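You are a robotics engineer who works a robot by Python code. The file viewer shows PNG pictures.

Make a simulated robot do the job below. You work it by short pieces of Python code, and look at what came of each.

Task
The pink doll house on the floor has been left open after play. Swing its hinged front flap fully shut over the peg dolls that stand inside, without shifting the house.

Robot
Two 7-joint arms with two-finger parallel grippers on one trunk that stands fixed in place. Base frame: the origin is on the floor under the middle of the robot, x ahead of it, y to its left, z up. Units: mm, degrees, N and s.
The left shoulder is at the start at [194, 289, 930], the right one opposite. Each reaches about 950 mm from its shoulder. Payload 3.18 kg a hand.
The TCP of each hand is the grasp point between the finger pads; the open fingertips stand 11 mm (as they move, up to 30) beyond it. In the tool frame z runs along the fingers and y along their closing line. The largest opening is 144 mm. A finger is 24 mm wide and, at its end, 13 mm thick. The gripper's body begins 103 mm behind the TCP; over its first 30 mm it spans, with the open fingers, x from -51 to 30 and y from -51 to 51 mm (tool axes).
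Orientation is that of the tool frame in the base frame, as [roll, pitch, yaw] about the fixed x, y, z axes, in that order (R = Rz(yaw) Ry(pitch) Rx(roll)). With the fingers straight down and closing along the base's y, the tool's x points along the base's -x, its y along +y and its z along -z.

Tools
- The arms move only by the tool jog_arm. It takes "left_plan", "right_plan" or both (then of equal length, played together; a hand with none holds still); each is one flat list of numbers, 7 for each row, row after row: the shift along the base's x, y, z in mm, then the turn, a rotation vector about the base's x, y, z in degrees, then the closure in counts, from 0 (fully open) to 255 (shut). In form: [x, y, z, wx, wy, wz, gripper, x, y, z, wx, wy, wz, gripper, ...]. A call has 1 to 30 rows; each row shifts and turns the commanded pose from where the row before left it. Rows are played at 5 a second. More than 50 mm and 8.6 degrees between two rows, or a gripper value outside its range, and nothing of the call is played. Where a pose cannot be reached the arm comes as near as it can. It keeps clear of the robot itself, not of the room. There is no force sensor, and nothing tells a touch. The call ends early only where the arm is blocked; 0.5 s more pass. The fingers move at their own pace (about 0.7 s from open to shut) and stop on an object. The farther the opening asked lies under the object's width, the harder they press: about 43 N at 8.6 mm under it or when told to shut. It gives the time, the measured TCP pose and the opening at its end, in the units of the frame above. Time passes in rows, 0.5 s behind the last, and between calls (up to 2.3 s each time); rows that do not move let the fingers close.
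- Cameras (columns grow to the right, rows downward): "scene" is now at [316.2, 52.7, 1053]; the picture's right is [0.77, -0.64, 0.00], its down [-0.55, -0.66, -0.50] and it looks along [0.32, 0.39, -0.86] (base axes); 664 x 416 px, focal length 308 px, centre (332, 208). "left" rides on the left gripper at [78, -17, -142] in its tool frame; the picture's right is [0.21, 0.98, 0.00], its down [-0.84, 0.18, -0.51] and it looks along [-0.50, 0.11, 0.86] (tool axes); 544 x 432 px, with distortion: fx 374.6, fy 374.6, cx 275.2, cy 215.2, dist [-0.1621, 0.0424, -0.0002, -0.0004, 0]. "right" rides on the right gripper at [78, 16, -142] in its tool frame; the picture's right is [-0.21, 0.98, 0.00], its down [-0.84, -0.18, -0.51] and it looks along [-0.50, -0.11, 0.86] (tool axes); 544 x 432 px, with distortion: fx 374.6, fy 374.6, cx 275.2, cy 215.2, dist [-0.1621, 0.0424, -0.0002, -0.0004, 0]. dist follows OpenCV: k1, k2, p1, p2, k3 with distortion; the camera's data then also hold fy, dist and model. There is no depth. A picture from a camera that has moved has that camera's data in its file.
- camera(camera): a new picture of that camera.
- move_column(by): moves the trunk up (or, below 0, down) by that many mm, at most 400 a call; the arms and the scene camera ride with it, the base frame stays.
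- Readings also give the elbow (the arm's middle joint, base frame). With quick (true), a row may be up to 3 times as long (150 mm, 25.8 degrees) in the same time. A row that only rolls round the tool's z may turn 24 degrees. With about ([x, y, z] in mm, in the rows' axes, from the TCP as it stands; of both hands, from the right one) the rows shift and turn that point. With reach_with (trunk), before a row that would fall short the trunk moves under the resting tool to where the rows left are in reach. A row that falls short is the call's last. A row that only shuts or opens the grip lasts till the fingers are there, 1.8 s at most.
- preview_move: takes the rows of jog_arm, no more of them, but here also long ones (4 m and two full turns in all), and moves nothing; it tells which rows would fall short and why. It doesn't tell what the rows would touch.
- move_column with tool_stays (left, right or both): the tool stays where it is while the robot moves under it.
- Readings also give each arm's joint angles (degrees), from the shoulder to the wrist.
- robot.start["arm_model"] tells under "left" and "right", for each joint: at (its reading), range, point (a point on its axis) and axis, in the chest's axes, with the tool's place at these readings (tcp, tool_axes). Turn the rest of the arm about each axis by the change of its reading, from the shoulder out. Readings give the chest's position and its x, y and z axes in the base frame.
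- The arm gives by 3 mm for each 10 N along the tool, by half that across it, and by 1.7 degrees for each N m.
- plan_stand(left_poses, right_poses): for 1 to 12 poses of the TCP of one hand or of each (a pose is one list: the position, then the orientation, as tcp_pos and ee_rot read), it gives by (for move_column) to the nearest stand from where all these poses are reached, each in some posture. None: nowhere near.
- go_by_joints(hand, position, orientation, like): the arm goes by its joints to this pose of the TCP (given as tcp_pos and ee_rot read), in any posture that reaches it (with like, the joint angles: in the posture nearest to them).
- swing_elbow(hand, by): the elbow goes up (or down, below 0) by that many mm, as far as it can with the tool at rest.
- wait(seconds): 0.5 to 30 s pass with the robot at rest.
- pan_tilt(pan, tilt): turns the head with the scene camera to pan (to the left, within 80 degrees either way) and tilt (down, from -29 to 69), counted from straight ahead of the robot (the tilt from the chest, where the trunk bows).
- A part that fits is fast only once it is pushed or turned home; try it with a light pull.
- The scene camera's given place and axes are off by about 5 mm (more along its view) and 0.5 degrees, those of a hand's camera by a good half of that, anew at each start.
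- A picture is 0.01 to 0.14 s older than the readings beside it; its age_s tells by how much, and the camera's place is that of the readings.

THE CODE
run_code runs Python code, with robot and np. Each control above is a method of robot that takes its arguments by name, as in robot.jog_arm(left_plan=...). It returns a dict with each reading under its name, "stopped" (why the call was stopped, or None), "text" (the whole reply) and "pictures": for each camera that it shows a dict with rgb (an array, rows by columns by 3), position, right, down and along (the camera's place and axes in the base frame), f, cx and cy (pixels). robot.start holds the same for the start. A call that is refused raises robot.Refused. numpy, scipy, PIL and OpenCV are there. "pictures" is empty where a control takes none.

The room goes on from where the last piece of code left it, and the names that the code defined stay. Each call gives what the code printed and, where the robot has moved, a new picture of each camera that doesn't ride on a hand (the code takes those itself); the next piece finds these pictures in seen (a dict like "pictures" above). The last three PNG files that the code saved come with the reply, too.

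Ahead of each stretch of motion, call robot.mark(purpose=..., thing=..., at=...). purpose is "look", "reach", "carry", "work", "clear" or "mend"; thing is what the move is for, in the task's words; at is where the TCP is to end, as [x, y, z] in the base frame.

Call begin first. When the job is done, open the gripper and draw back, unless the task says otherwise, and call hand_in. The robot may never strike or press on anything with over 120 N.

Request:
begin()

```text
The code runs in /workdir/runs/start0.
time: 0.0
left_tcp_pos: [360.0, 411.3, 283.6]
left_ee_rot: [-179.9, 0.1, -180.0]
left_width: 144.0
left_joint angles: [12.7, 22.5, 3.4, 111.4, 49.2, -93.6, 33.3]
left_elbow: [37.6, 429.6, 631.6]
right_tcp_pos: [487.9, 88.6, 324.6]
right_ee_rot: [179.9, 0.0, -179.9]
right_width: 143.5
right_joint angles: [97.4, -5.3, -106.3, 74.7, -150.0, 84.5, -112.7]
right_elbow: [471.5, -225.8, 699.5]
trunk travel left (down, up): [-25.0, 344.0]
chest position: [179.7, 1.0, 945.1]
chest axes: [[0.7006, 0.0, -0.7136], [0.0, 1.0, 0.0], [0.7136, 0.0, 0.7006]]
head pan, tilt: [50.2, 59.9]
at 0 s; pictures: scene
```

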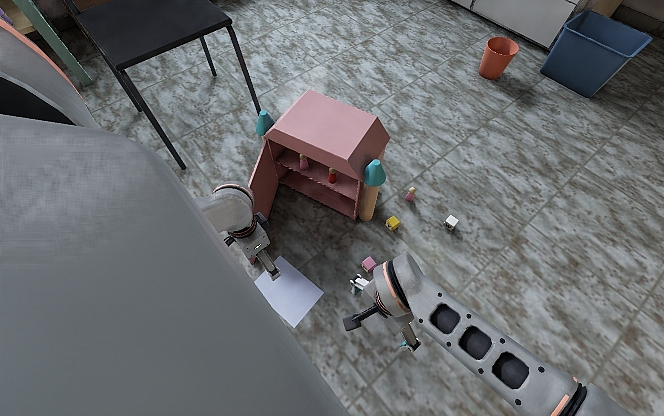

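```python
from PIL import Image
import json
s=robot.start
print(s.keys())
print(s['text'])
print(s['arm_model'])
P={}
for c in ['scene','left','right']:
    r=robot.camera(camera=c)
    p=r['pictures'][c]; P[c]=p
    print(c,{k:v for k,v in p.items() if k!='rgb'})
    im=Image.fromarray(p['rgb'])
    if c=='scene':
        im.save('scene0.png')
        im.crop((190,60,480,350)).resize((1160,1160),Image.BICUBIC).save('scene0_z.png')
    else:
        im.resize((1088,864),Image.BICUBIC).save(c+'0.png')
```

```text
dict_keys(['stopped', 'text', 'time', 'left_tcp_pos', 'left_ee_rot', 'left_width', 'left_joint angles', 'left_elbow', 'right_tcp_pos', 'right_ee_rot', 'right_width', 'right_joint angles', 'right_elbow', 'trunk travel left (down, up)', 'chest position', 'chest axes', 'head pan, tilt', 'pictures', 'arm_model'])
time: 0.0
left_tcp_pos: [360.0, 411.3, 283.6]
left_ee_rot: [-179.9, 0.1, -180.0]
left_width: 144.0
left_joint angles: [12.7, 22.5, 3.4, 111.4, 49.2, -93.6, 33.3]
left_elbow: [37.6, 429.6, 631.6]
right_tcp_pos: [487.9, 88.6, 324.6]
right_ee_rot: [179.9, 0.0, -179.9]
right_width: 143.5
right_joint angles: [97.4, -5.3, -106.3, 74.7, -150.0, 84.5, -112.7]
right_elbow: [471.5, -225.8, 699.5]
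trunk travel left (down, up): [-25.0, 344.0]
chest position: [179.7, 1.0, 945.1]
chest axes: [[0.7006, 0.0, -0.7136], [0.0, 1.0, 0.0], [0.7136, 0.0, 0.7006]]
head pan, tilt: [50.2, 59.9]
{'left': {'at': [12.67, 22.52, 3.38, 111.43, 49.18, -93.6, 33.27], 'range': [[-66.0, 170.0], [-23.0, 147.0], [-147.0, 147.0], [2.0, 144.0], [-164.0, 164.0], [-164.0, 164.0], [-172.0, 172.0]], 'point': [[20.0, 215.6, 0.0], [20.0, 288.6, 0.0], [42.1, 330.4, -98.4], [124.0, 429.7, -320.5], [230.0, 431.9, -284.5], [419.2, 411.5, -158.0], [458.5, 411.5, -196.6]], 'axis': [[0.0, -1.0, 0.0], [0.9757, 0.0, 0.2193], [-0.2025, -0.383, 0.9013], [0.1414, -0.9221, -0.3601], [-0.828, 0.0892, -0.5535], [-0.6897, -0.724, 0.0115], [-0.7136, 0.0, 0.7006]], 'slides': [False, False, False, False, False, False, False], 'tcp': [598.3, 411.5, -333.9], 'tool_axes': [[-0.7006, -0.0001, -0.7136], [0.0, 1.0, -0.0001], [0.7136, 0.0, -0.7006]]}, 'right': {'at': [97.35, -5.33, -106.29, 74.7, -149.99, 84.49, -112.68], 'range': [[-66.0, 170.0], [-23.0, 147.0], [-147.0, 147.0], [2.0, 144.0], [-164.0, 164.0], [-164.0, 164.0], [-172.0, 172.0]], 'point': [[20.0, -215.6, 0.0], [20.0, -288.6, 0.0], [127.8, -278.4, 13.9], [377.8, -224.9, 37.3], [430.6, -128.2, 17.1], [478.6, 88.0, -39.0], [517.8, 88.0, -77.5]], 'axis': [[0.0, -1.0, 0.0], [0.128, 0.0, -0.9918], [0.9875, 0.0929, 0.1274], [-0.1487, 0.2794, 0.9486], [0.2099, 0.9463, -0.2458], [-0.202, 0.3343, -0.9206], [0.7142, 0.0002, -0.7]], 'slides': [False, False, False, False, False, False, False], 'tcp': [657.8, 88.1, -214.7], 'tool_axes': [[-0.7, 0.0004, -0.7142], [0.0002, 1.0, 0.0004], [0.7142, 0.0002, -0.7]]}}
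scene {'position': array([ 316.2,   52.7, 1053. ]), 'right': array([ 0.768 , -0.6405,  0.    ]), 'down': array([-0.5539, -0.6642, -0.502 ]), 'along': array([ 0.3215,  0.3855, -0.8649]), 'f': 307.6, 'cx': 332.0, 'cy': 208.0, 'age_s': 0.105}
left {'position': array([281.3, 394.9, 425.9]), 'right': array([-2.087e-01,  9.780e-01,  1.000e-04]), 'down': array([0.8426, 0.1798, 0.5075]), 'along': array([ 0.4964,  0.106 , -0.8616]), 'f': 374.6, 'cx': 275.2, 'cy': 215.2, 'fy': 374.6, 'dist': array([-0.1621,  0.0424, -0.0002, -0.0004,  0.    ]), 'model': 'radial', 'age_s': 0.116}
right {'position': array([409.6, 103.8, 465.9]), 'right': array([2.096e-01, 9.778e-01, 8.000e-04]), 'down': array([ 0.8416, -0.1809,  0.509 ]), 'along': array([ 0.4978, -0.106 , -0.8607]), 'f': 374.6, 'cx': 275.2, 'cy': 215.2, 'fy': 374.6, 'dist': array([-0.1621,  0.0424, -0.0002, -0.0004,  0.    ]), 'model': 'radial', 'age_s': 0.104}
at 0 s; pictures: scene0_z.png, left0.png, right0.png
```

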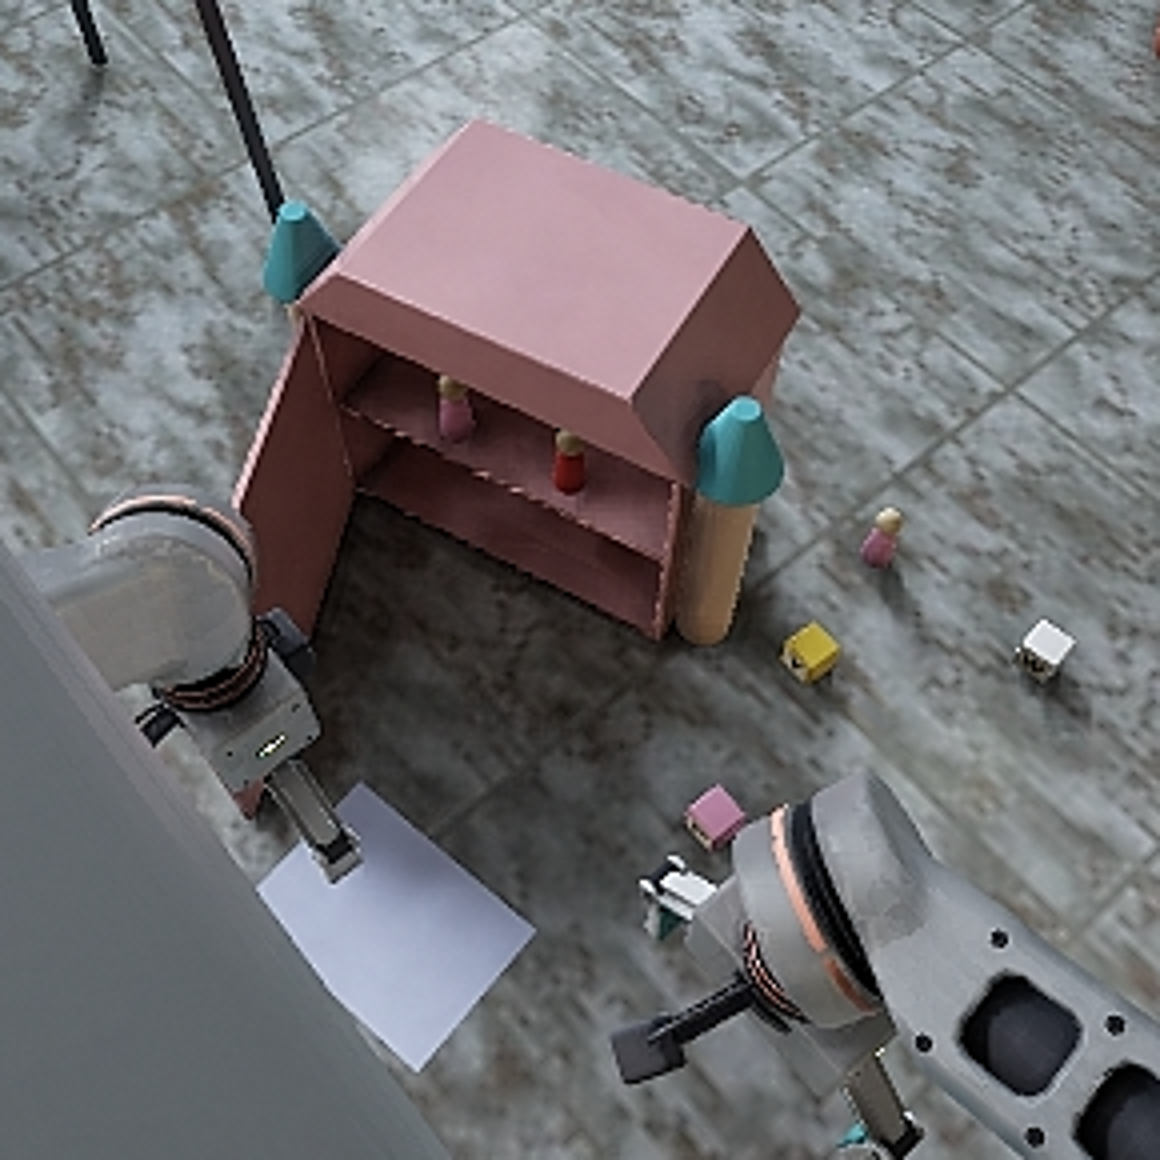

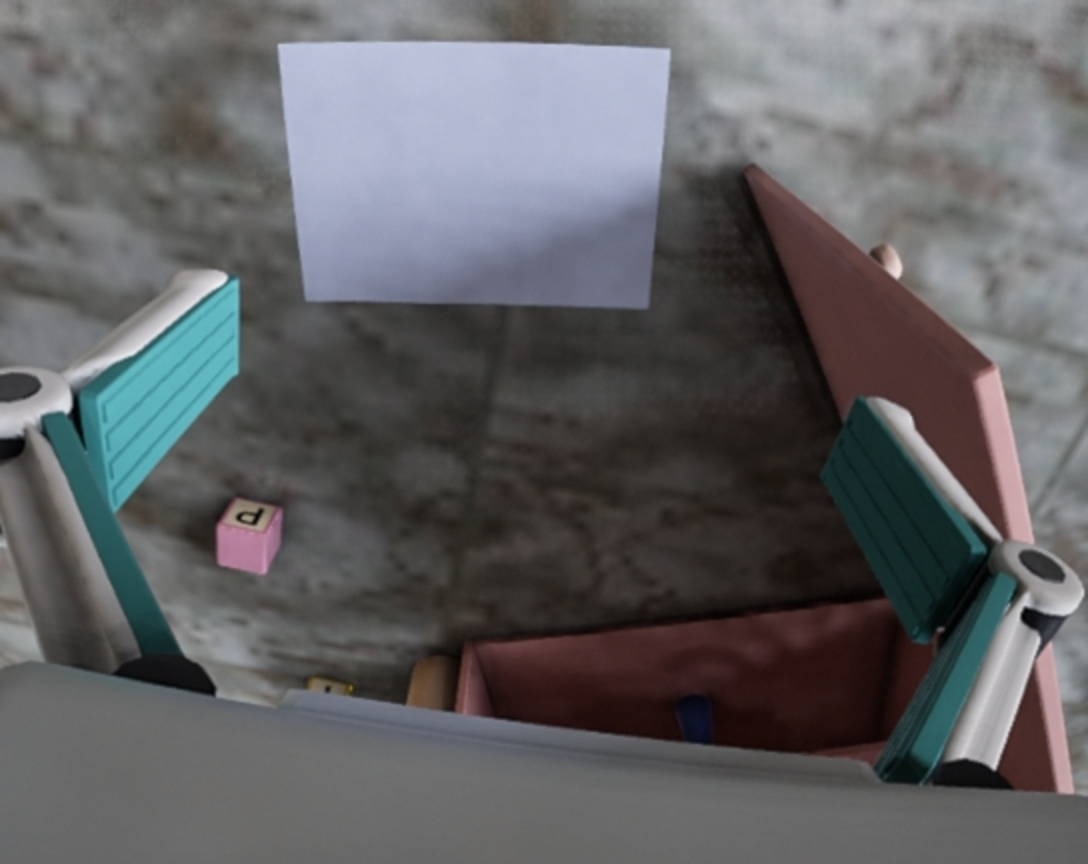

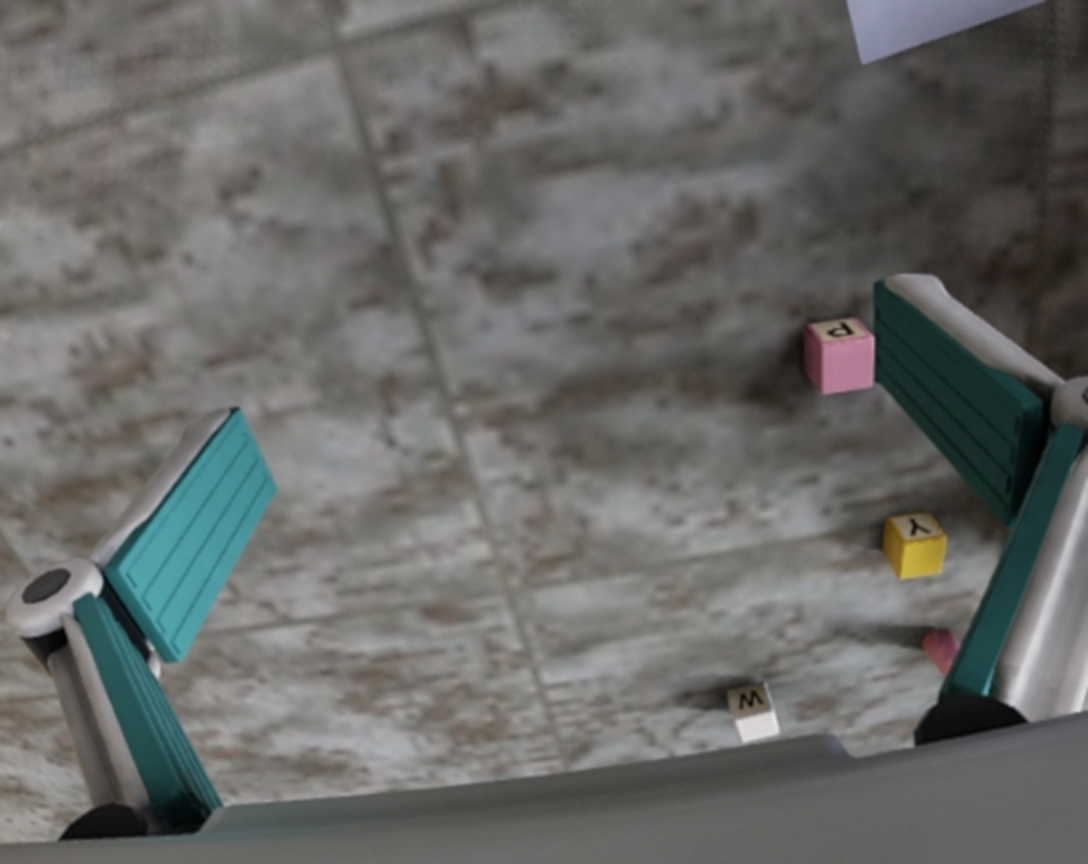

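```python
import cv2
def ray(p,u,v):
    if 'dist' in p:
        K=np.array([[p['f'],0,p['cx']],[0,p['fy'],p['cy']],[0,0,1.]])
        x,y=cv2.undistortPointsIter(np.array([[[u,v]]],float),K,np.array(p['dist'],float),None,None,(3,100,1e-9))[0,0]
    else:
        x,y=(u-p['cx'])/p['f'],(v-p['cy'])/p['f']
    d=x*np.array(p['right'])+y*np.array(p['down'])+np.array(p['along'])
    return np.array(p['position'],float),d/np.linalg.norm(d)
def onz(p,u,v,z=0):
    o,d=ray(p,u,v); return o+d*(z-o[2])/d[2]
def proj(p,X):
    X=np.atleast_2d(X)-p['position']
    c=np.stack([X@p['right'],X@p['down'],X@p['along']],1)
    x,y=c[:,0]/c[:,2],c[:,1]/c[:,2]
    if 'dist' in p:
        k1,k2,p1,p2,k3=p['dist']; r2=x*x+y*y
        g=1+k1*r2+k2*r2**2
        x,y=x*g+2*p1*x*y+p2*(r2+2*x*x),y*g+p1*(r2+2*y*y)+2*p2*x*y
    return np.stack([x*p['f']+p['cx'],y*p['f']+p['cy']],1)
def tri(*rs):
    A=np.zeros((3,3));b=np.zeros(3)
    for o,d in rs:
        M=np.eye(3)-np.outer(d,d);A+=M;b+=M@o
    X=np.linalg.solve(A,b)
    return X,[np.linalg.norm((np.eye(3)-np.outer(d,d))@(X-o)) for o,d in rs]
np.set_printoptions(precision=1,suppress=True)
S=lambda u,v:(190+u/4-.5,60+v/4-.5)
H=lambda u,v:(u/2-.5,v/2-.5)
sc=P['scene'];L=P['left']
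for n,uv in dict(hinge_bot=(357,490),frontR_bot=(660,640),flap_tip_bot=(250,818),paper1=(361,783),paper2=(536,931),paper3=(417,1071),paper4=(258,889)).items():
    print(n,onz(sc,*S(*uv)))
for n,uv in dict(flap_tip_bot=(748,168),frontR_bot=(463,643),paper1=(649,308),paper2=(305,300),paper3=(279,44),paper4=(670,48),floor_edge=(885,598)).items():
    print('L',n,onz(L,*H(*uv)))
for z in [180,200,220,240,260,280]:
    print(z,'hinge top',onz(sc,*S(308,315),z),'frontR top',onz(sc,*S(680,483),z),'flap tip top',onz(L,*H(988,368),z))
im=Image.fromarray(sc['rgb']); im.crop((235,95,335,235)).resize((900,1260),Image.LANCZOS).save('a.png')
im.crop((300,120,400,235)).resize((1000,1150),Image.LANCZOS).save('b.png')
Image.fromarray(L['rgb']).crop((340,60,544,432)).resize((816,1488),Image.LANCZOS).save('c.png')
```

```text
hinge_bot [617.5 760.1   0. ]
frontR_bot [741.6 426.7   0. ]
flap_tip_bot [339.2 527.5   0. ]
paper1 [434.6 491.2   0. ]
paper2 [472.3 285.1   0. ]
paper3 [327.4 259.1   0. ]
paper4 [309.7 468.1   0. ]
L flap_tip_bot [335.9 519.4   0. ]
L frontR_bot [735.2 418.9   0. ]
L paper1 [429.6 487.   -0. ]
L paper2 [467.  280.8   0. ]
L paper3 [323.  255.7  -0. ]
L paper4 [284.8 459.5   0. ]
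L floor_edge [621.9 739.6   0. ]
180 hinge top [645.8 834.4 180. ] frontR top [785.  466.1 180. ] flap tip top [360.4 583.2 180. ]
200 hinge top [638.2 816.5 200. ] frontR top [774.3 456.7 200. ] flap tip top [354.  567.9 200. ]
220 hinge top [630.7 798.6 220. ] frontR top [763.5 447.2 220. ] flap tip top [347.5 552.6 220. ]
240 hinge top [623.1 780.7 240. ] frontR top [752.8 437.7 240. ] flap tip top [341.1 537.3 240. ]
260 hinge top [615.6 762.7 260. ] frontR top [742.  428.3 260. ] flap tip top [334.7 521.9 260. ]
280 hinge top [608.  744.8 280. ] frontR top [731.3 418.8 280. ] flap tip top [328.2 506.6 280. ]
at 0 s; pictures: a.png, b.png, c.png
```

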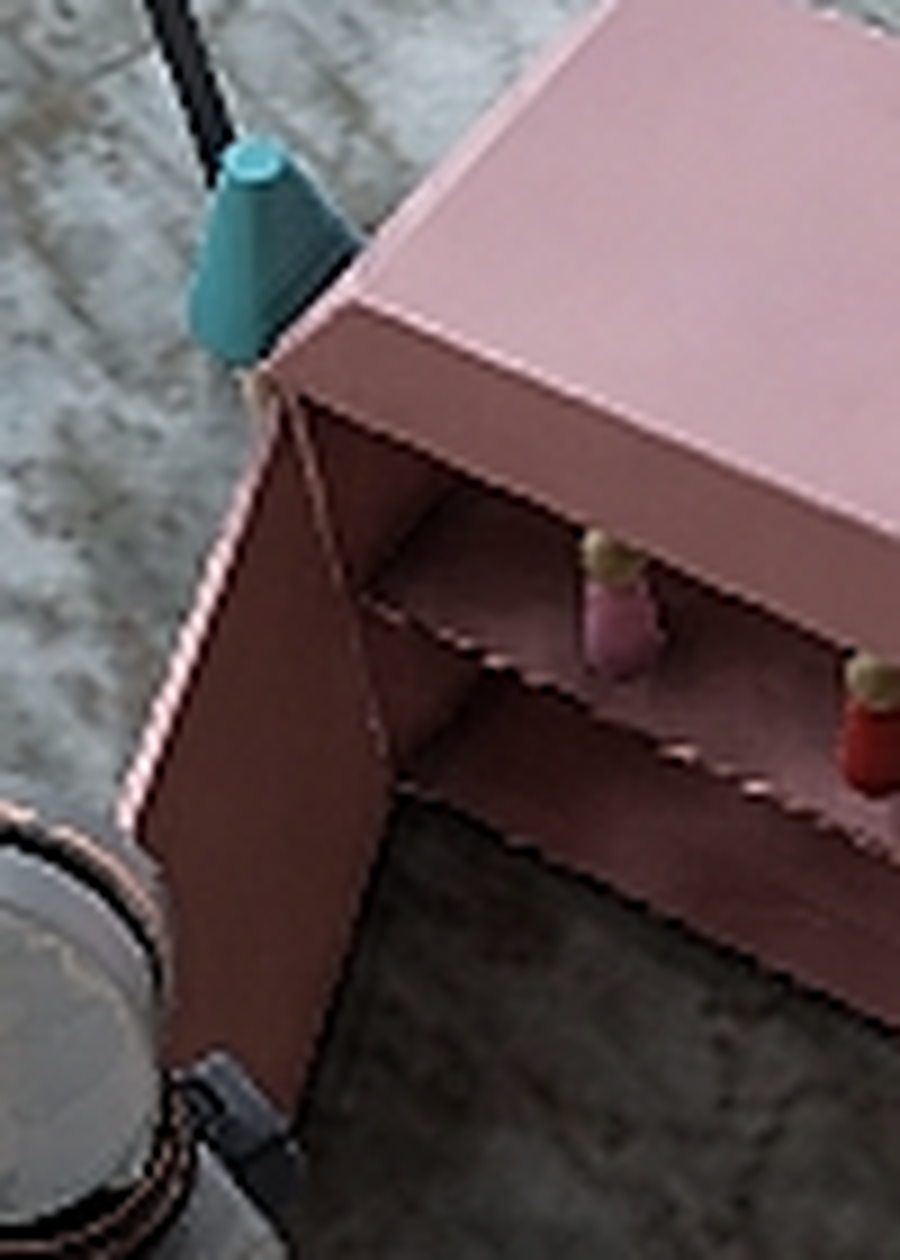

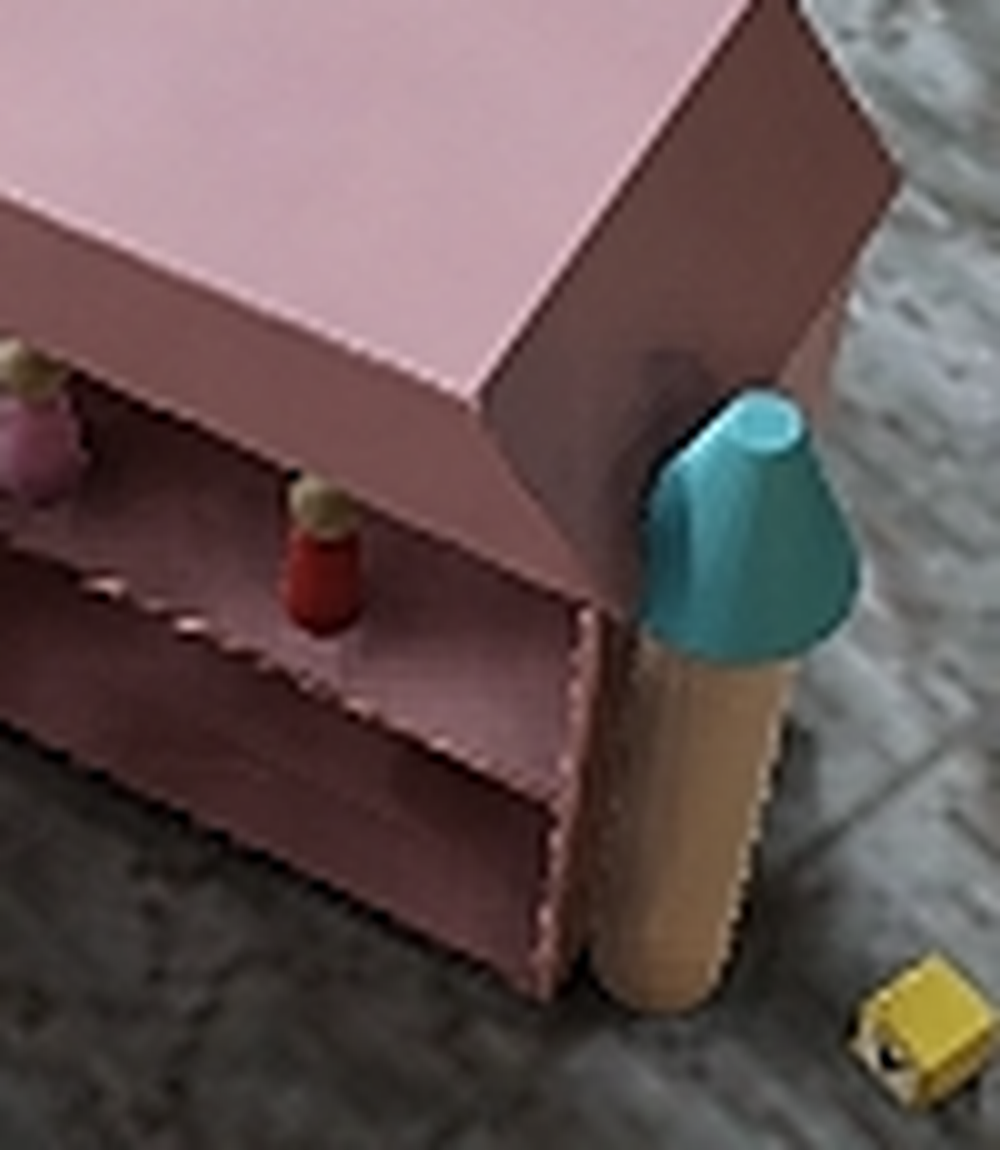

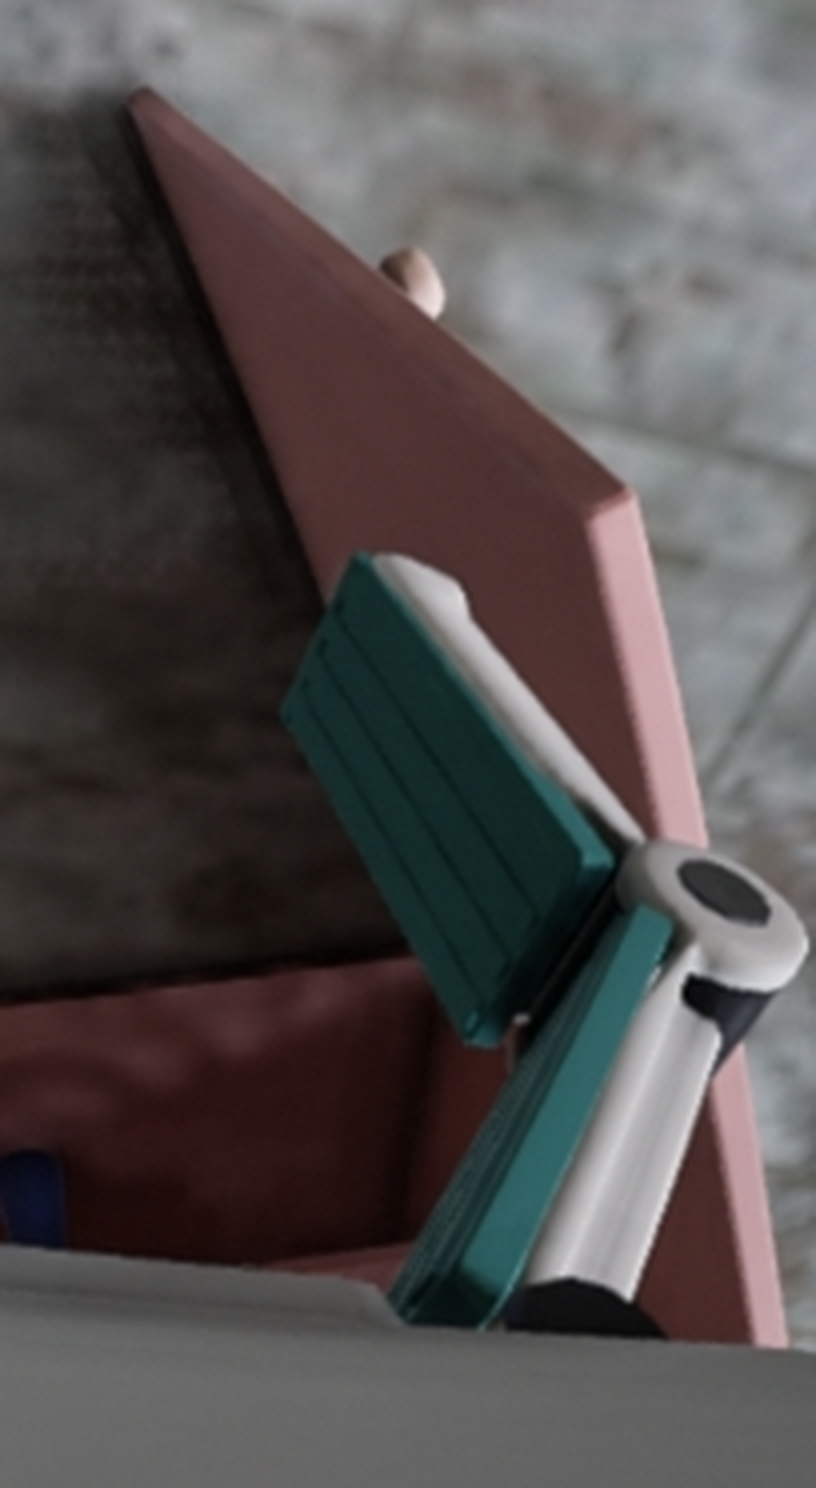

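```python
from scipy.spatial.transform import Rotation as Rot
A=lambda u,v:(235+u/9-.5,95+v/9-.5)
B=lambda u,v:(300+u/10-.5,120+v/10-.5)
C=lambda u,v:(340+u/4-.5,60+v/4-.5)
print('flap top edge in L (z=258)')
for uv in [(587,515),(636,492),(755,1345),(790,1348),(655,840),(705,842)]:
    print(uv,onz(L,*C(*uv),258))
print('flap bottom',[onz(L,*C(*uv),4) for uv in [(128,105),(148,88),(325,600)]])
print('scene flap top',[onz(sc,*A(*uv),258) for uv in [(125,820),(275,400)]])
print('roof eave',[onz(sc,*A(*uv),262) for uv in [(262,372)]],onz(sc,*B(630,620),262),onz(sc,*B(590,608),262))
print('house floor edge',onz(sc,*A(395,782),6),onz(sc,*B(545,1000),0), onz(L,*H(463,643),6),onz(L,*H(885,598),6))
print('shelf',[ (z,onz(sc,*A(362,598),z),onz(sc,*B(555,808),z)) for z in (125,135)])
print('dolls',onz(sc,*A(620,660),132),onz(sc,*B(322,610),132),onz(L,*H(693,705),8))
print('chair legs',onz(sc,184,168),onz(sc,215,75),'seat',onz(sc,115,68,450),onz(sc,232,20,450))
print('pink cube',onz(sc,*S(715,820),15),'yellow',onz(sc,*S(810,652),15),'tower',onz(sc,*B(660,965),0))
for z in (110,130,150,170): print('knob',z,onz(L,*C(412,283),z))
for z in (320,340,360): print('roof top',z,onz(sc,*A(352,297),z),onz(sc,*B(475,402),z))
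```

```text
flap top edge in L (z=258)
(587, 515) [338.8 520.7 258. ]
(636, 492) [334.1 526.  258. ]
(755, 1345) [508.6 665.6 258. ]
(790, 1348) [509.  675.6 258. ]
(655, 840) [386.6 560.2 258. ]
(705, 842) [385.5 569.1 258. ]
flap bottom [array([338.3, 516.8,   4. ]), array([332.4, 520.9,   4. ]), array([475.4, 634.1,   4. ])]
scene flap top [array([463.1, 636.2, 258. ]), array([610.8, 765.1, 258. ])]
roof eave [array([613.4, 776.6, 262. ])] [745.  417.8 262. ] [738.4 429.2 262. ]
house floor edge [616.4 759.6   6. ] [740.1 427.9   0. ] [728.8 418.6   6. ] [617.1 734.7   6. ]
shelf [(125, array([626.1, 766.7, 125. ]), array([743.9, 438.4, 125. ])), (135, array([622.8, 759. , 135. ]), array([739.3, 434.2, 135. ]))]
dolls [687.7 665.4 132. ] [732.1 553.1 132. ] [762.4 621.5   8. ]
chair legs [ 347.8 1079.9    0. ] [ 753.2 1542.1    0. ] seat [ 346.3 1132.5  450. ] [ 759.6 1132.8  450. ]
pink cube [652.7 256.6  15. ] yellow [836.3 320.5  15. ] tower [784.8 410.7   0. ]
knob 110 [345.6 562.  110. ]
knob 130 [341.5 551.4 130. ]
knob 150 [337.5 540.8 150. ]
knob 170 [333.4 530.3 170. ]
roof top 320 [636.6 733.1 320. ] [732.  480.3 320. ]
roof top 340 [627.9 714.6 340. ] [720.7 468.6 340. ]
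roof top 360 [619.2 696.  360. ] [709.3 457.  360. ]
at 0 s; pictures: none, as the robot has not moved
```

```python
from scipy.interpolate import CubicSpline
from scipy.spatial.transform import Slerp
HG=np.array([610.,755.]); a_open=-139.5; a_shut=-70.2
R0=Rot.from_matrix(np.diag([-1.,1,-1]))
TILT=30; RC=310; ZT=228
def pose(a,off,r=RC,z=ZT,hg=None):
    hg=HG if hg is None else hg
    t=np.radians(a); e=np.array([np.cos(t),np.sin(t)]); n=np.array([-np.sin(t),np.cos(t)])
    xy=hg+r*e-off*n
    return np.array([*xy,z]),Rot.from_euler('z',a+90,degrees=True)*Rot.from_euler('y',-TILT,degrees=True)*R0
def rows(cur,poses,g):
    out=[];p,R=cur
    for i,(q,Q) in enumerate(poses):
        out.append([*(q-p),*(Q*R.inv()).as_rotvec(degrees=True),g if np.isscalar(g) else g[i]]); p,R=q,Q
    return np.array(out)
cur=(np.array(s['left_tcp_pos']),Rot.from_euler('xyz',s['left_ee_rot'],degrees=True))
pre=pose(a_open,58)
way=np.array([cur[0],[353,450,318],[339,525,326],[328,590,300],pre[0]])
d=np.r_[0,np.cumsum(np.linalg.norm(np.diff(way,axis=0),axis=1))]
cs=CubicSpline(d/d[-1],way,bc_type='natural')
N=13
u=np.arange(1,N+1)/N; u=0.5*u+0.5*(3*u**2-2*u**3)
sl=Slerp([0,1],Rot.concatenate([cur[1],pre[1]]))
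app=[(cs(x),sl(min(x,1))) for x in u]
for q,Q in app:
    t=np.radians(a_open); n=np.array([-np.sin(t),np.cos(t)]); e=np.array([np.cos(t),np.sin(t)])
    tip=q+Q.apply([-12,0,30])
    print(q,'tip off',round(-(tip[:2]-HG)@n),'r',round((tip[:2]-HG)@e),'z',round(tip[2]))
r1=rows(cur,app,255); print(r1)
arc=[pose(a,32) for a in np.linspace(a_open,a_shut,15)]
r2=rows(app[-1],arc,255)
pv=robot.preview_move(left_plan=np.r_[r1,r2].ravel().tolist()); print(pv['text'])
print(arc[-1][0])
```

```text
[358.4 420.2 293.3] tip off -100 r 400 z 264
[356.2 432.4 305.2] tip off -91 r 393 z 276
[353.3 448.1 316.9] tip off -79 r 386 z 288
[349.7 468.  324.9] tip off -63 r 376 z 297
[345.3 491.9 328. ] tip off -44 r 364 z 301
[340.2 518.9 326.7] tip off -22 r 351 z 300
[334.7 547.2 322.2] tip off 2 r 338 z 297
[330.1 572.5 313.7] tip off 22 r 326 z 289
[328.  590.1 299.9] tip off 36 r 317 z 277
[328.8 598.  281.2] tip off 40 r 313 z 259
[331.3 599.8 260.9] tip off 39 r 311 z 240
[334.2 599.  242.4] tip off 36 r 310 z 222
[336.6 597.8 228. ] tip off 33 r 310 z 208
[[ -1.6   8.9   9.7  -0.6  -1.3  -2.3 255. ]
 [ -2.2  12.2  11.9  -0.8  -1.7  -3.  255. ]
 [ -2.8  15.7  11.7  -1.   -2.1  -3.6 255. ]
 [ -3.6  19.9   8.   -1.1  -2.3  -4.  255. ]
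 [ -4.4  23.9   3.1  -1.2  -2.5  -4.4 255. ]
 [ -5.1  27.   -1.3  -1.2  -2.7  -4.6 255. ]
 [ -5.5  28.3  -4.5  -1.2  -2.7  -4.6 255. ]
 [ -4.6  25.3  -8.5  -1.2  -2.7  -4.6 255. ]
 [ -2.1  17.6 -13.8  -1.2  -2.5  -4.4 255. ]
 [  0.8   7.9 -18.7  -1.1  -2.3  -4.  255. ]
 [  2.5   1.8 -20.2  -1.   -2.1  -3.6 255. ]
 [  2.9  -0.8 -18.5  -0.8  -1.7  -3.  255. ]
 [  2.4  -1.2 -14.4  -0.6  -1.3  -2.3 255. ]]
every row is in reach
[684.9 452.5 228. ]
at 0 s; pictures: scene
```

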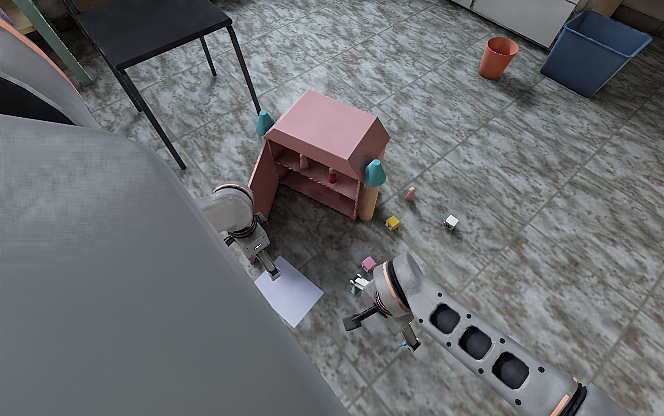

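```python
robot.mark(purpose='reach',thing='front flap of the doll house',at=pre[0].round(1).tolist())
r=robot.jog_arm(left_plan=r1.ravel().tolist()); print(r['text'])
cmd=app[-1]
L1=robot.camera(camera='left')['pictures']['left']
Image.fromarray(L1['rgb']).resize((1088,864),Image.BICUBIC).save('left1.png')
print({k:v for k,v in L1.items() if k!='rgb'})
```

```text
time: 3.3
left_tcp_pos: [335.9, 599.2, 228.2]
left_ee_rot: [179.9, 30.1, 130.3]
left_width: 0.3
left_joint angles: [15.9, 35.9, 18.5, 60.4, 109.1, -68.1, -92.7]
left_elbow: [76.8, 510.9, 663.9]
right_tcp_pos: [488.0, 88.6, 324.7]
right_ee_rot: [179.9, 0.1, -179.9]
right_width: 143.5
right_joint angles: [97.2, -5.4, -106.3, 74.5, -149.9, 84.4, -112.7]
right_elbow: [473.3, -224.6, 702.6]
left joints allow a turn about the tool's z of: [80.0, -290.0]
trunk travel left (down, up): [-25.0, 344.0]
chest position: [178.8, -0.3, 945.0]
chest axes: [[0.7024, 0.0, -0.7118], [0.0, 1.0, 0.0], [0.7118, 0.0, 0.7024]]
head pan, tilt: [50.2, 59.9]
{'position': array([232.8, 694.7, 311.6]), 'right': array([ 0.6,  0.8, -0.1]), 'down': array([ 0.4, -0.2,  0.9]), 'along': array([ 0.6, -0.6, -0.5]), 'f': 374.6, 'cx': 275.2, 'cy': 215.2, 'fy': 374.6, 'dist': array([-0.2,  0. , -0. , -0. ,  0. ]), 'model': 'radial', 'age_s': 0.114}
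at 3 s; pictures: scene, left1.png
```

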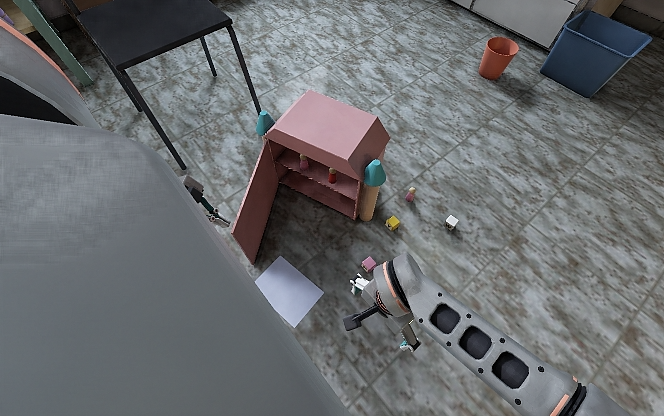

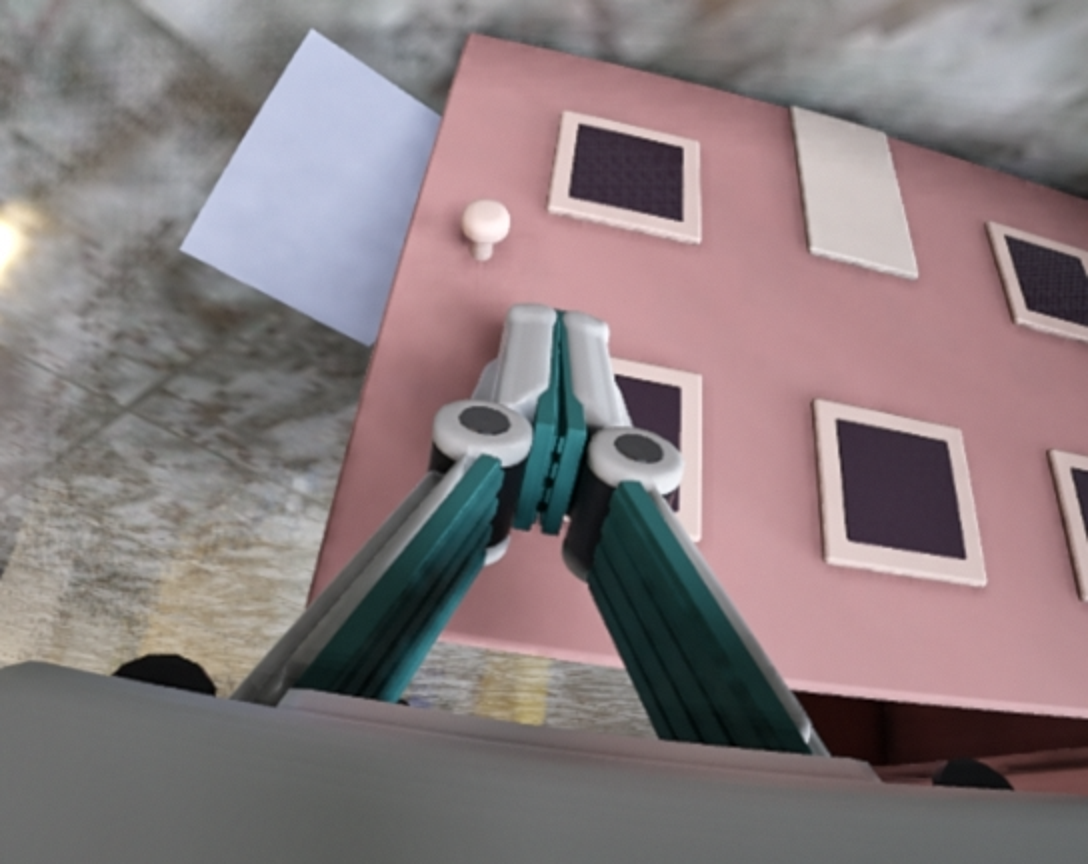

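```python
def en(a):
    t=np.radians(a); return np.array([np.cos(t),np.sin(t),0]),np.array([-np.sin(t),np.cos(t),0])
H3=np.array([*HG,0])
def onflap(p,u,v,a,off):
    e,n=en(a); o,d=ray(p,u,v); X=o+d*((-off-(o-H3)@n)/(d@n)); return np.array([(X-H3)@e,X[2]])
e,n=en(a_open)
X,res=tri(ray(L,*C(412,283)),ray(L1,*H(486,221))); print('knob',X,res,'r',(X-H3)@e,'off',-(X-H3)@n)
X,res=tri(ray(L,*C(148,88)),ray(L1,*H(471,33))); print('bottom corner',X,res,'r',(X-H3)@e,'off',-(X-H3)@n)
for nme,uv in dict(botcorner=(471,33),bot2=(1080,198),edge1=(372,345),edge2=(312,600),top1=(445,635),top2=(800,682),top3=(1080,708),lw1=(565,111),lw2=(700,140),lw3=(700,240),lw4=(549,208),uw2=(702,374),uw3=(700,540),mw1=(815,400),mw2=(962,430),mw3=(985,585),mw4=(825,562),knobfoot=(482,255)).items():
    print(nme,onflap(L1,*H(*uv),a_open,7))
# fingertip in tool frame
Rt=Rot.from_euler('xyz',r['left_ee_rot'],degrees=True); pt=np.array(r['left_tcp_pos'])
for uv in [(560,309),(515,305),(605,320)]:
    o,d=ray(L1,*H(*uv)); o=Rt.inv().apply(o-pt); d=Rt.inv().apply(d)
    print(o,[o+d*(x-o[0])/d[0] for x in (12,10)])
sc1=seen['scene']
Image.fromarray(sc1['rgb']).crop((170,120,310,280)).resize((1120,1280),Image.LANCZOS).save('a.png')
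Image.fromarray(L1['rgb']).crop((200,80,380,300)).resize((900,1100),Image.LANCZOS).save('b.png')
```

```text
knob [342.7 551.2 131.9] [np.float64(1.6299149364188008), np.float64(1.629914936418779)] r 335.5947408948673 off 18.582431619350334
bottom corner [334.1 522.1   1.1] [np.float64(1.3028937140663546), np.float64(1.302893714066192)] r 361.0711504067467 off 2.1377410496754297
botcorner [359.    9.9]
bot2 [48.5 10.6]
edge1 [360.8 182. ]
edge2 [358.8 262.2]
top1 [323.8 265.4]
top2 [226. 265.]
top3 [127.8 264.5]
lw1 [313.   51.1]
lw2 [255.4  49.6]
lw3 [256.2 108.4]
lw4 [313.5 108.9]
uw2 [255.8 169.1]
uw3 [256.1 227.5]
mw1 [215.3 170.3]
mw2 [156.7 169.9]
mw3 [158.3 227.8]
mw4 [216.2 228.2]
knobfoot [333.6 137.6]
[  78.9  -16.6 -142.2] [array([12. , -0.2, 36.1]), array([10. ,  0.3, 41.5])]
[  78.9  -16.6 -142.2] [array([ 12. , -11.7,  32.7]), array([ 10. , -11.5,  37.9])]
[  78.9  -16.6 -142.2] [array([12. , 11.4, 34.8]), array([10. , 12.3, 40.1])]
at 3 s; pictures: a.png, b.png
```

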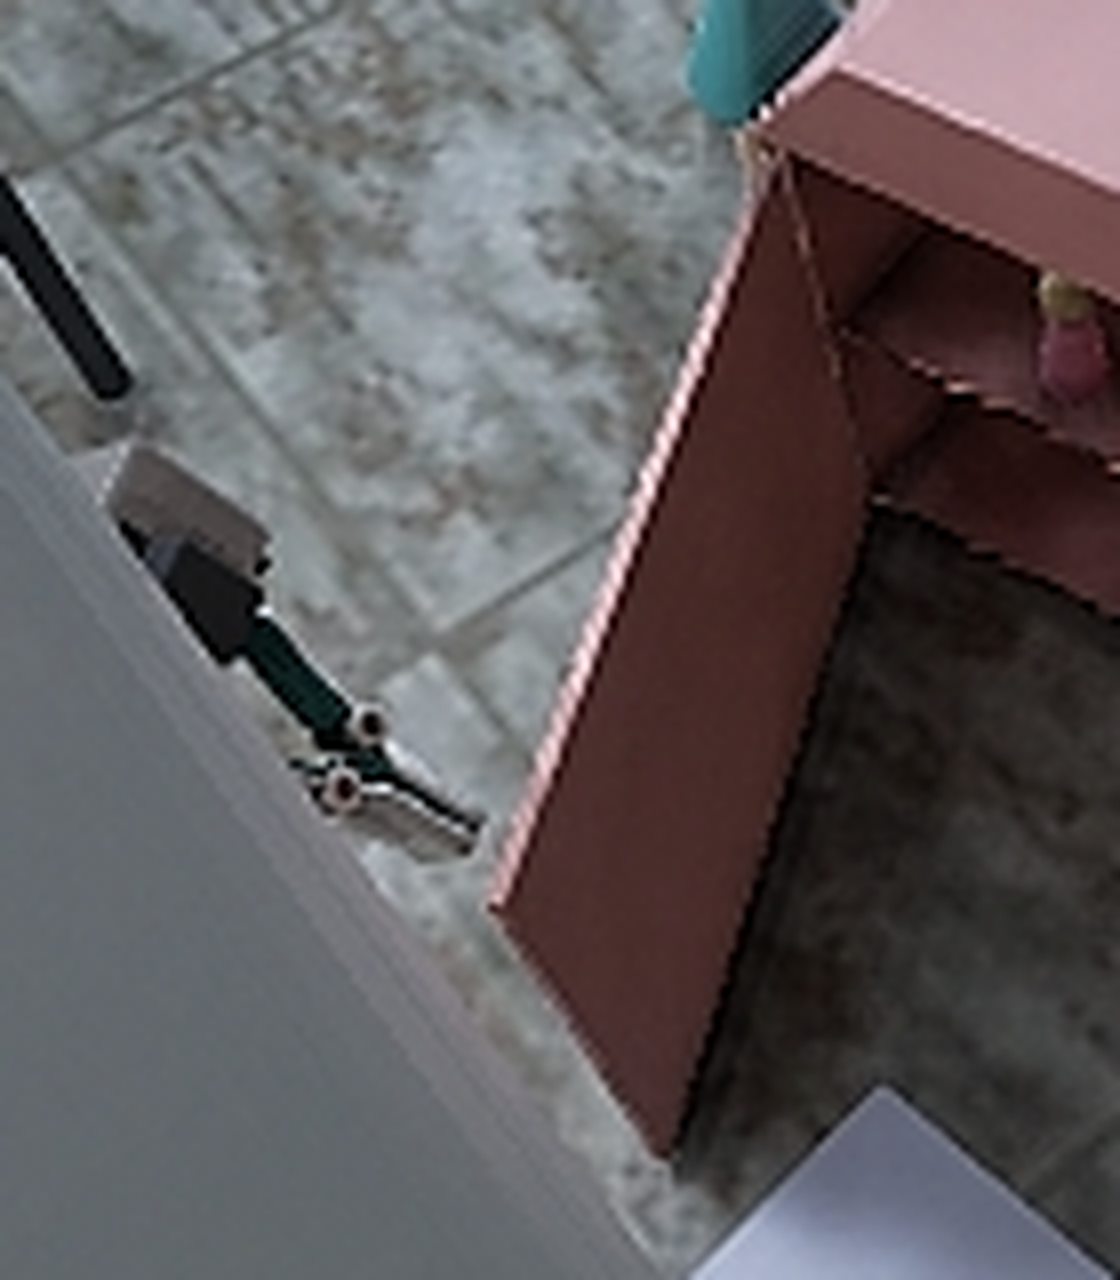

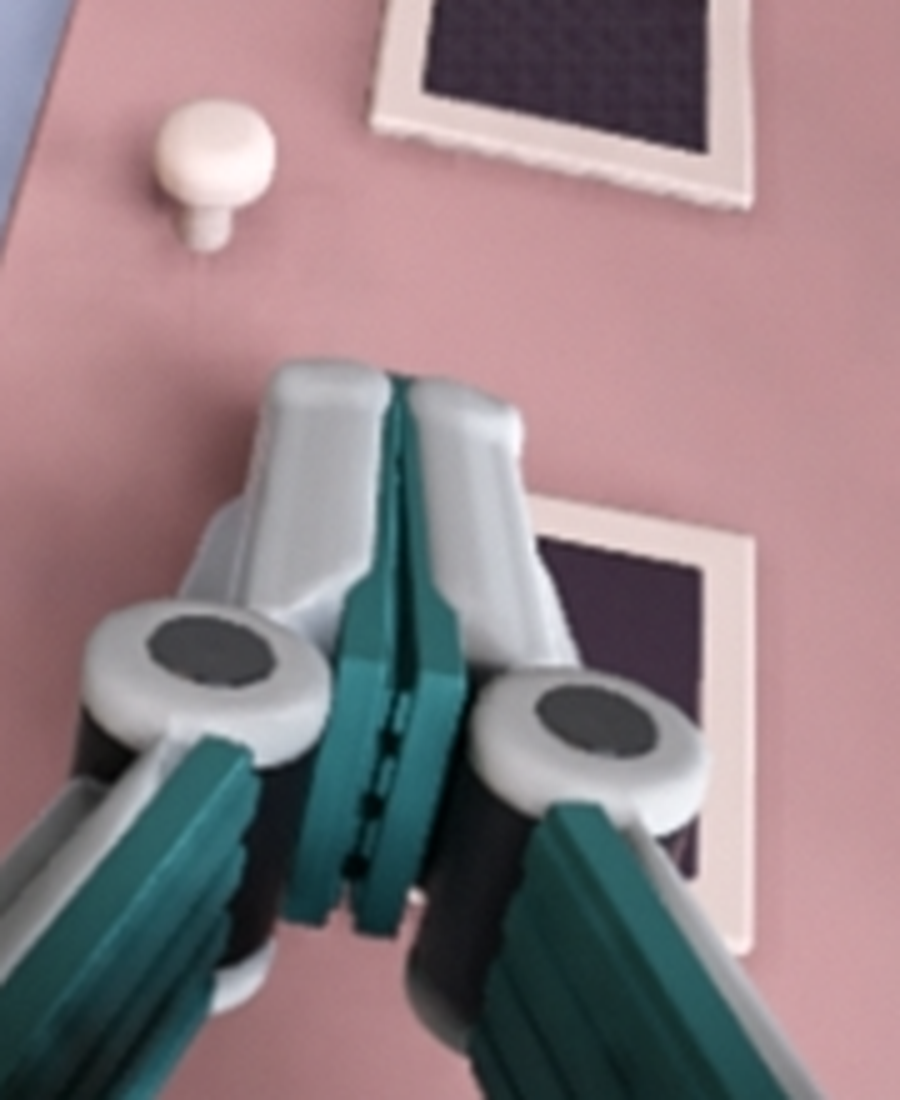

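```python
OFF=31; RC2=333
ps=[pose(a_open,54,319),pose(a_open,47,328),pose(a_open,39,332),pose(a_open,OFF,RC2)]
w=np.array([1.5,2.0,2.5]+[3.0]*18+[2.6,2.1,1.5,1.0,0.5]); a_mid=a_shut-4
aa=a_open+np.cumsum(w)/w.sum()*(a_mid-a_open)
ps+=[pose(a,OFF,RC2) for a in aa]
r2=rows(cmd,ps,255); print(len(r2))
pv=robot.preview_move(left_plan=r2.ravel().tolist()); print(pv['text'])
if 'every row is in reach' in pv['text']:
    robot.mark(purpose='work',thing='front flap of the doll house',at=pose(a_shut,OFF,RC2)[0].round(1).tolist())
    r=robot.jog_arm(left_plan=r2.ravel().tolist()); print(r['text']); cmd=ps[-1]; print('cmd',cmd[0])
    L2=robot.camera(camera='left')['pictures']['left']
    Image.fromarray(L2['rgb']).resize((1088,864),Image.BICUBIC).save('left2.png')
    sc2=robot.camera(camera='scene')['pictures']['scene']
    Image.fromarray(sc2['rgb']).crop((230,80,420,270)).resize((1140,1140),Image.LANCZOS).save('a.png')
```

```text
30
every row is in reach
time: 9.7
left_tcp_pos: [672.1, 426.3, 229.0]
left_ee_rot: [-179.8, 29.9, -164.3]
left_width: 0.3
left_joint angles: [49.6, 1.5, 15.8, 69.5, 14.2, -51.1, 12.9]
left_elbow: [250.4, 307.5, 570.2]
right_tcp_pos: [487.9, 88.6, 324.7]
right_ee_rot: [179.9, 0.1, -179.9]
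right_width: 143.5
right_joint angles: [97.3, -5.3, -106.3, 74.7, -150.0, 84.5, -112.7]
right_elbow: [470.7, -223.6, 700.8]
left joints allow a turn about the tool's z of: [320.0, 0.0]
trunk travel left (down, up): [-25.0, 344.0]
chest position: [180.3, -0.4, 945.0]
chest axes: [[0.7009, 0.0, -0.7132], [0.0, 1.0, 0.0], [0.7132, 0.0, 0.7009]]
head pan, tilt: [50.2, 59.9]
cmd [670.8 426.1 228. ]
at 10 s; pictures: scene, left2.png, a.png
```

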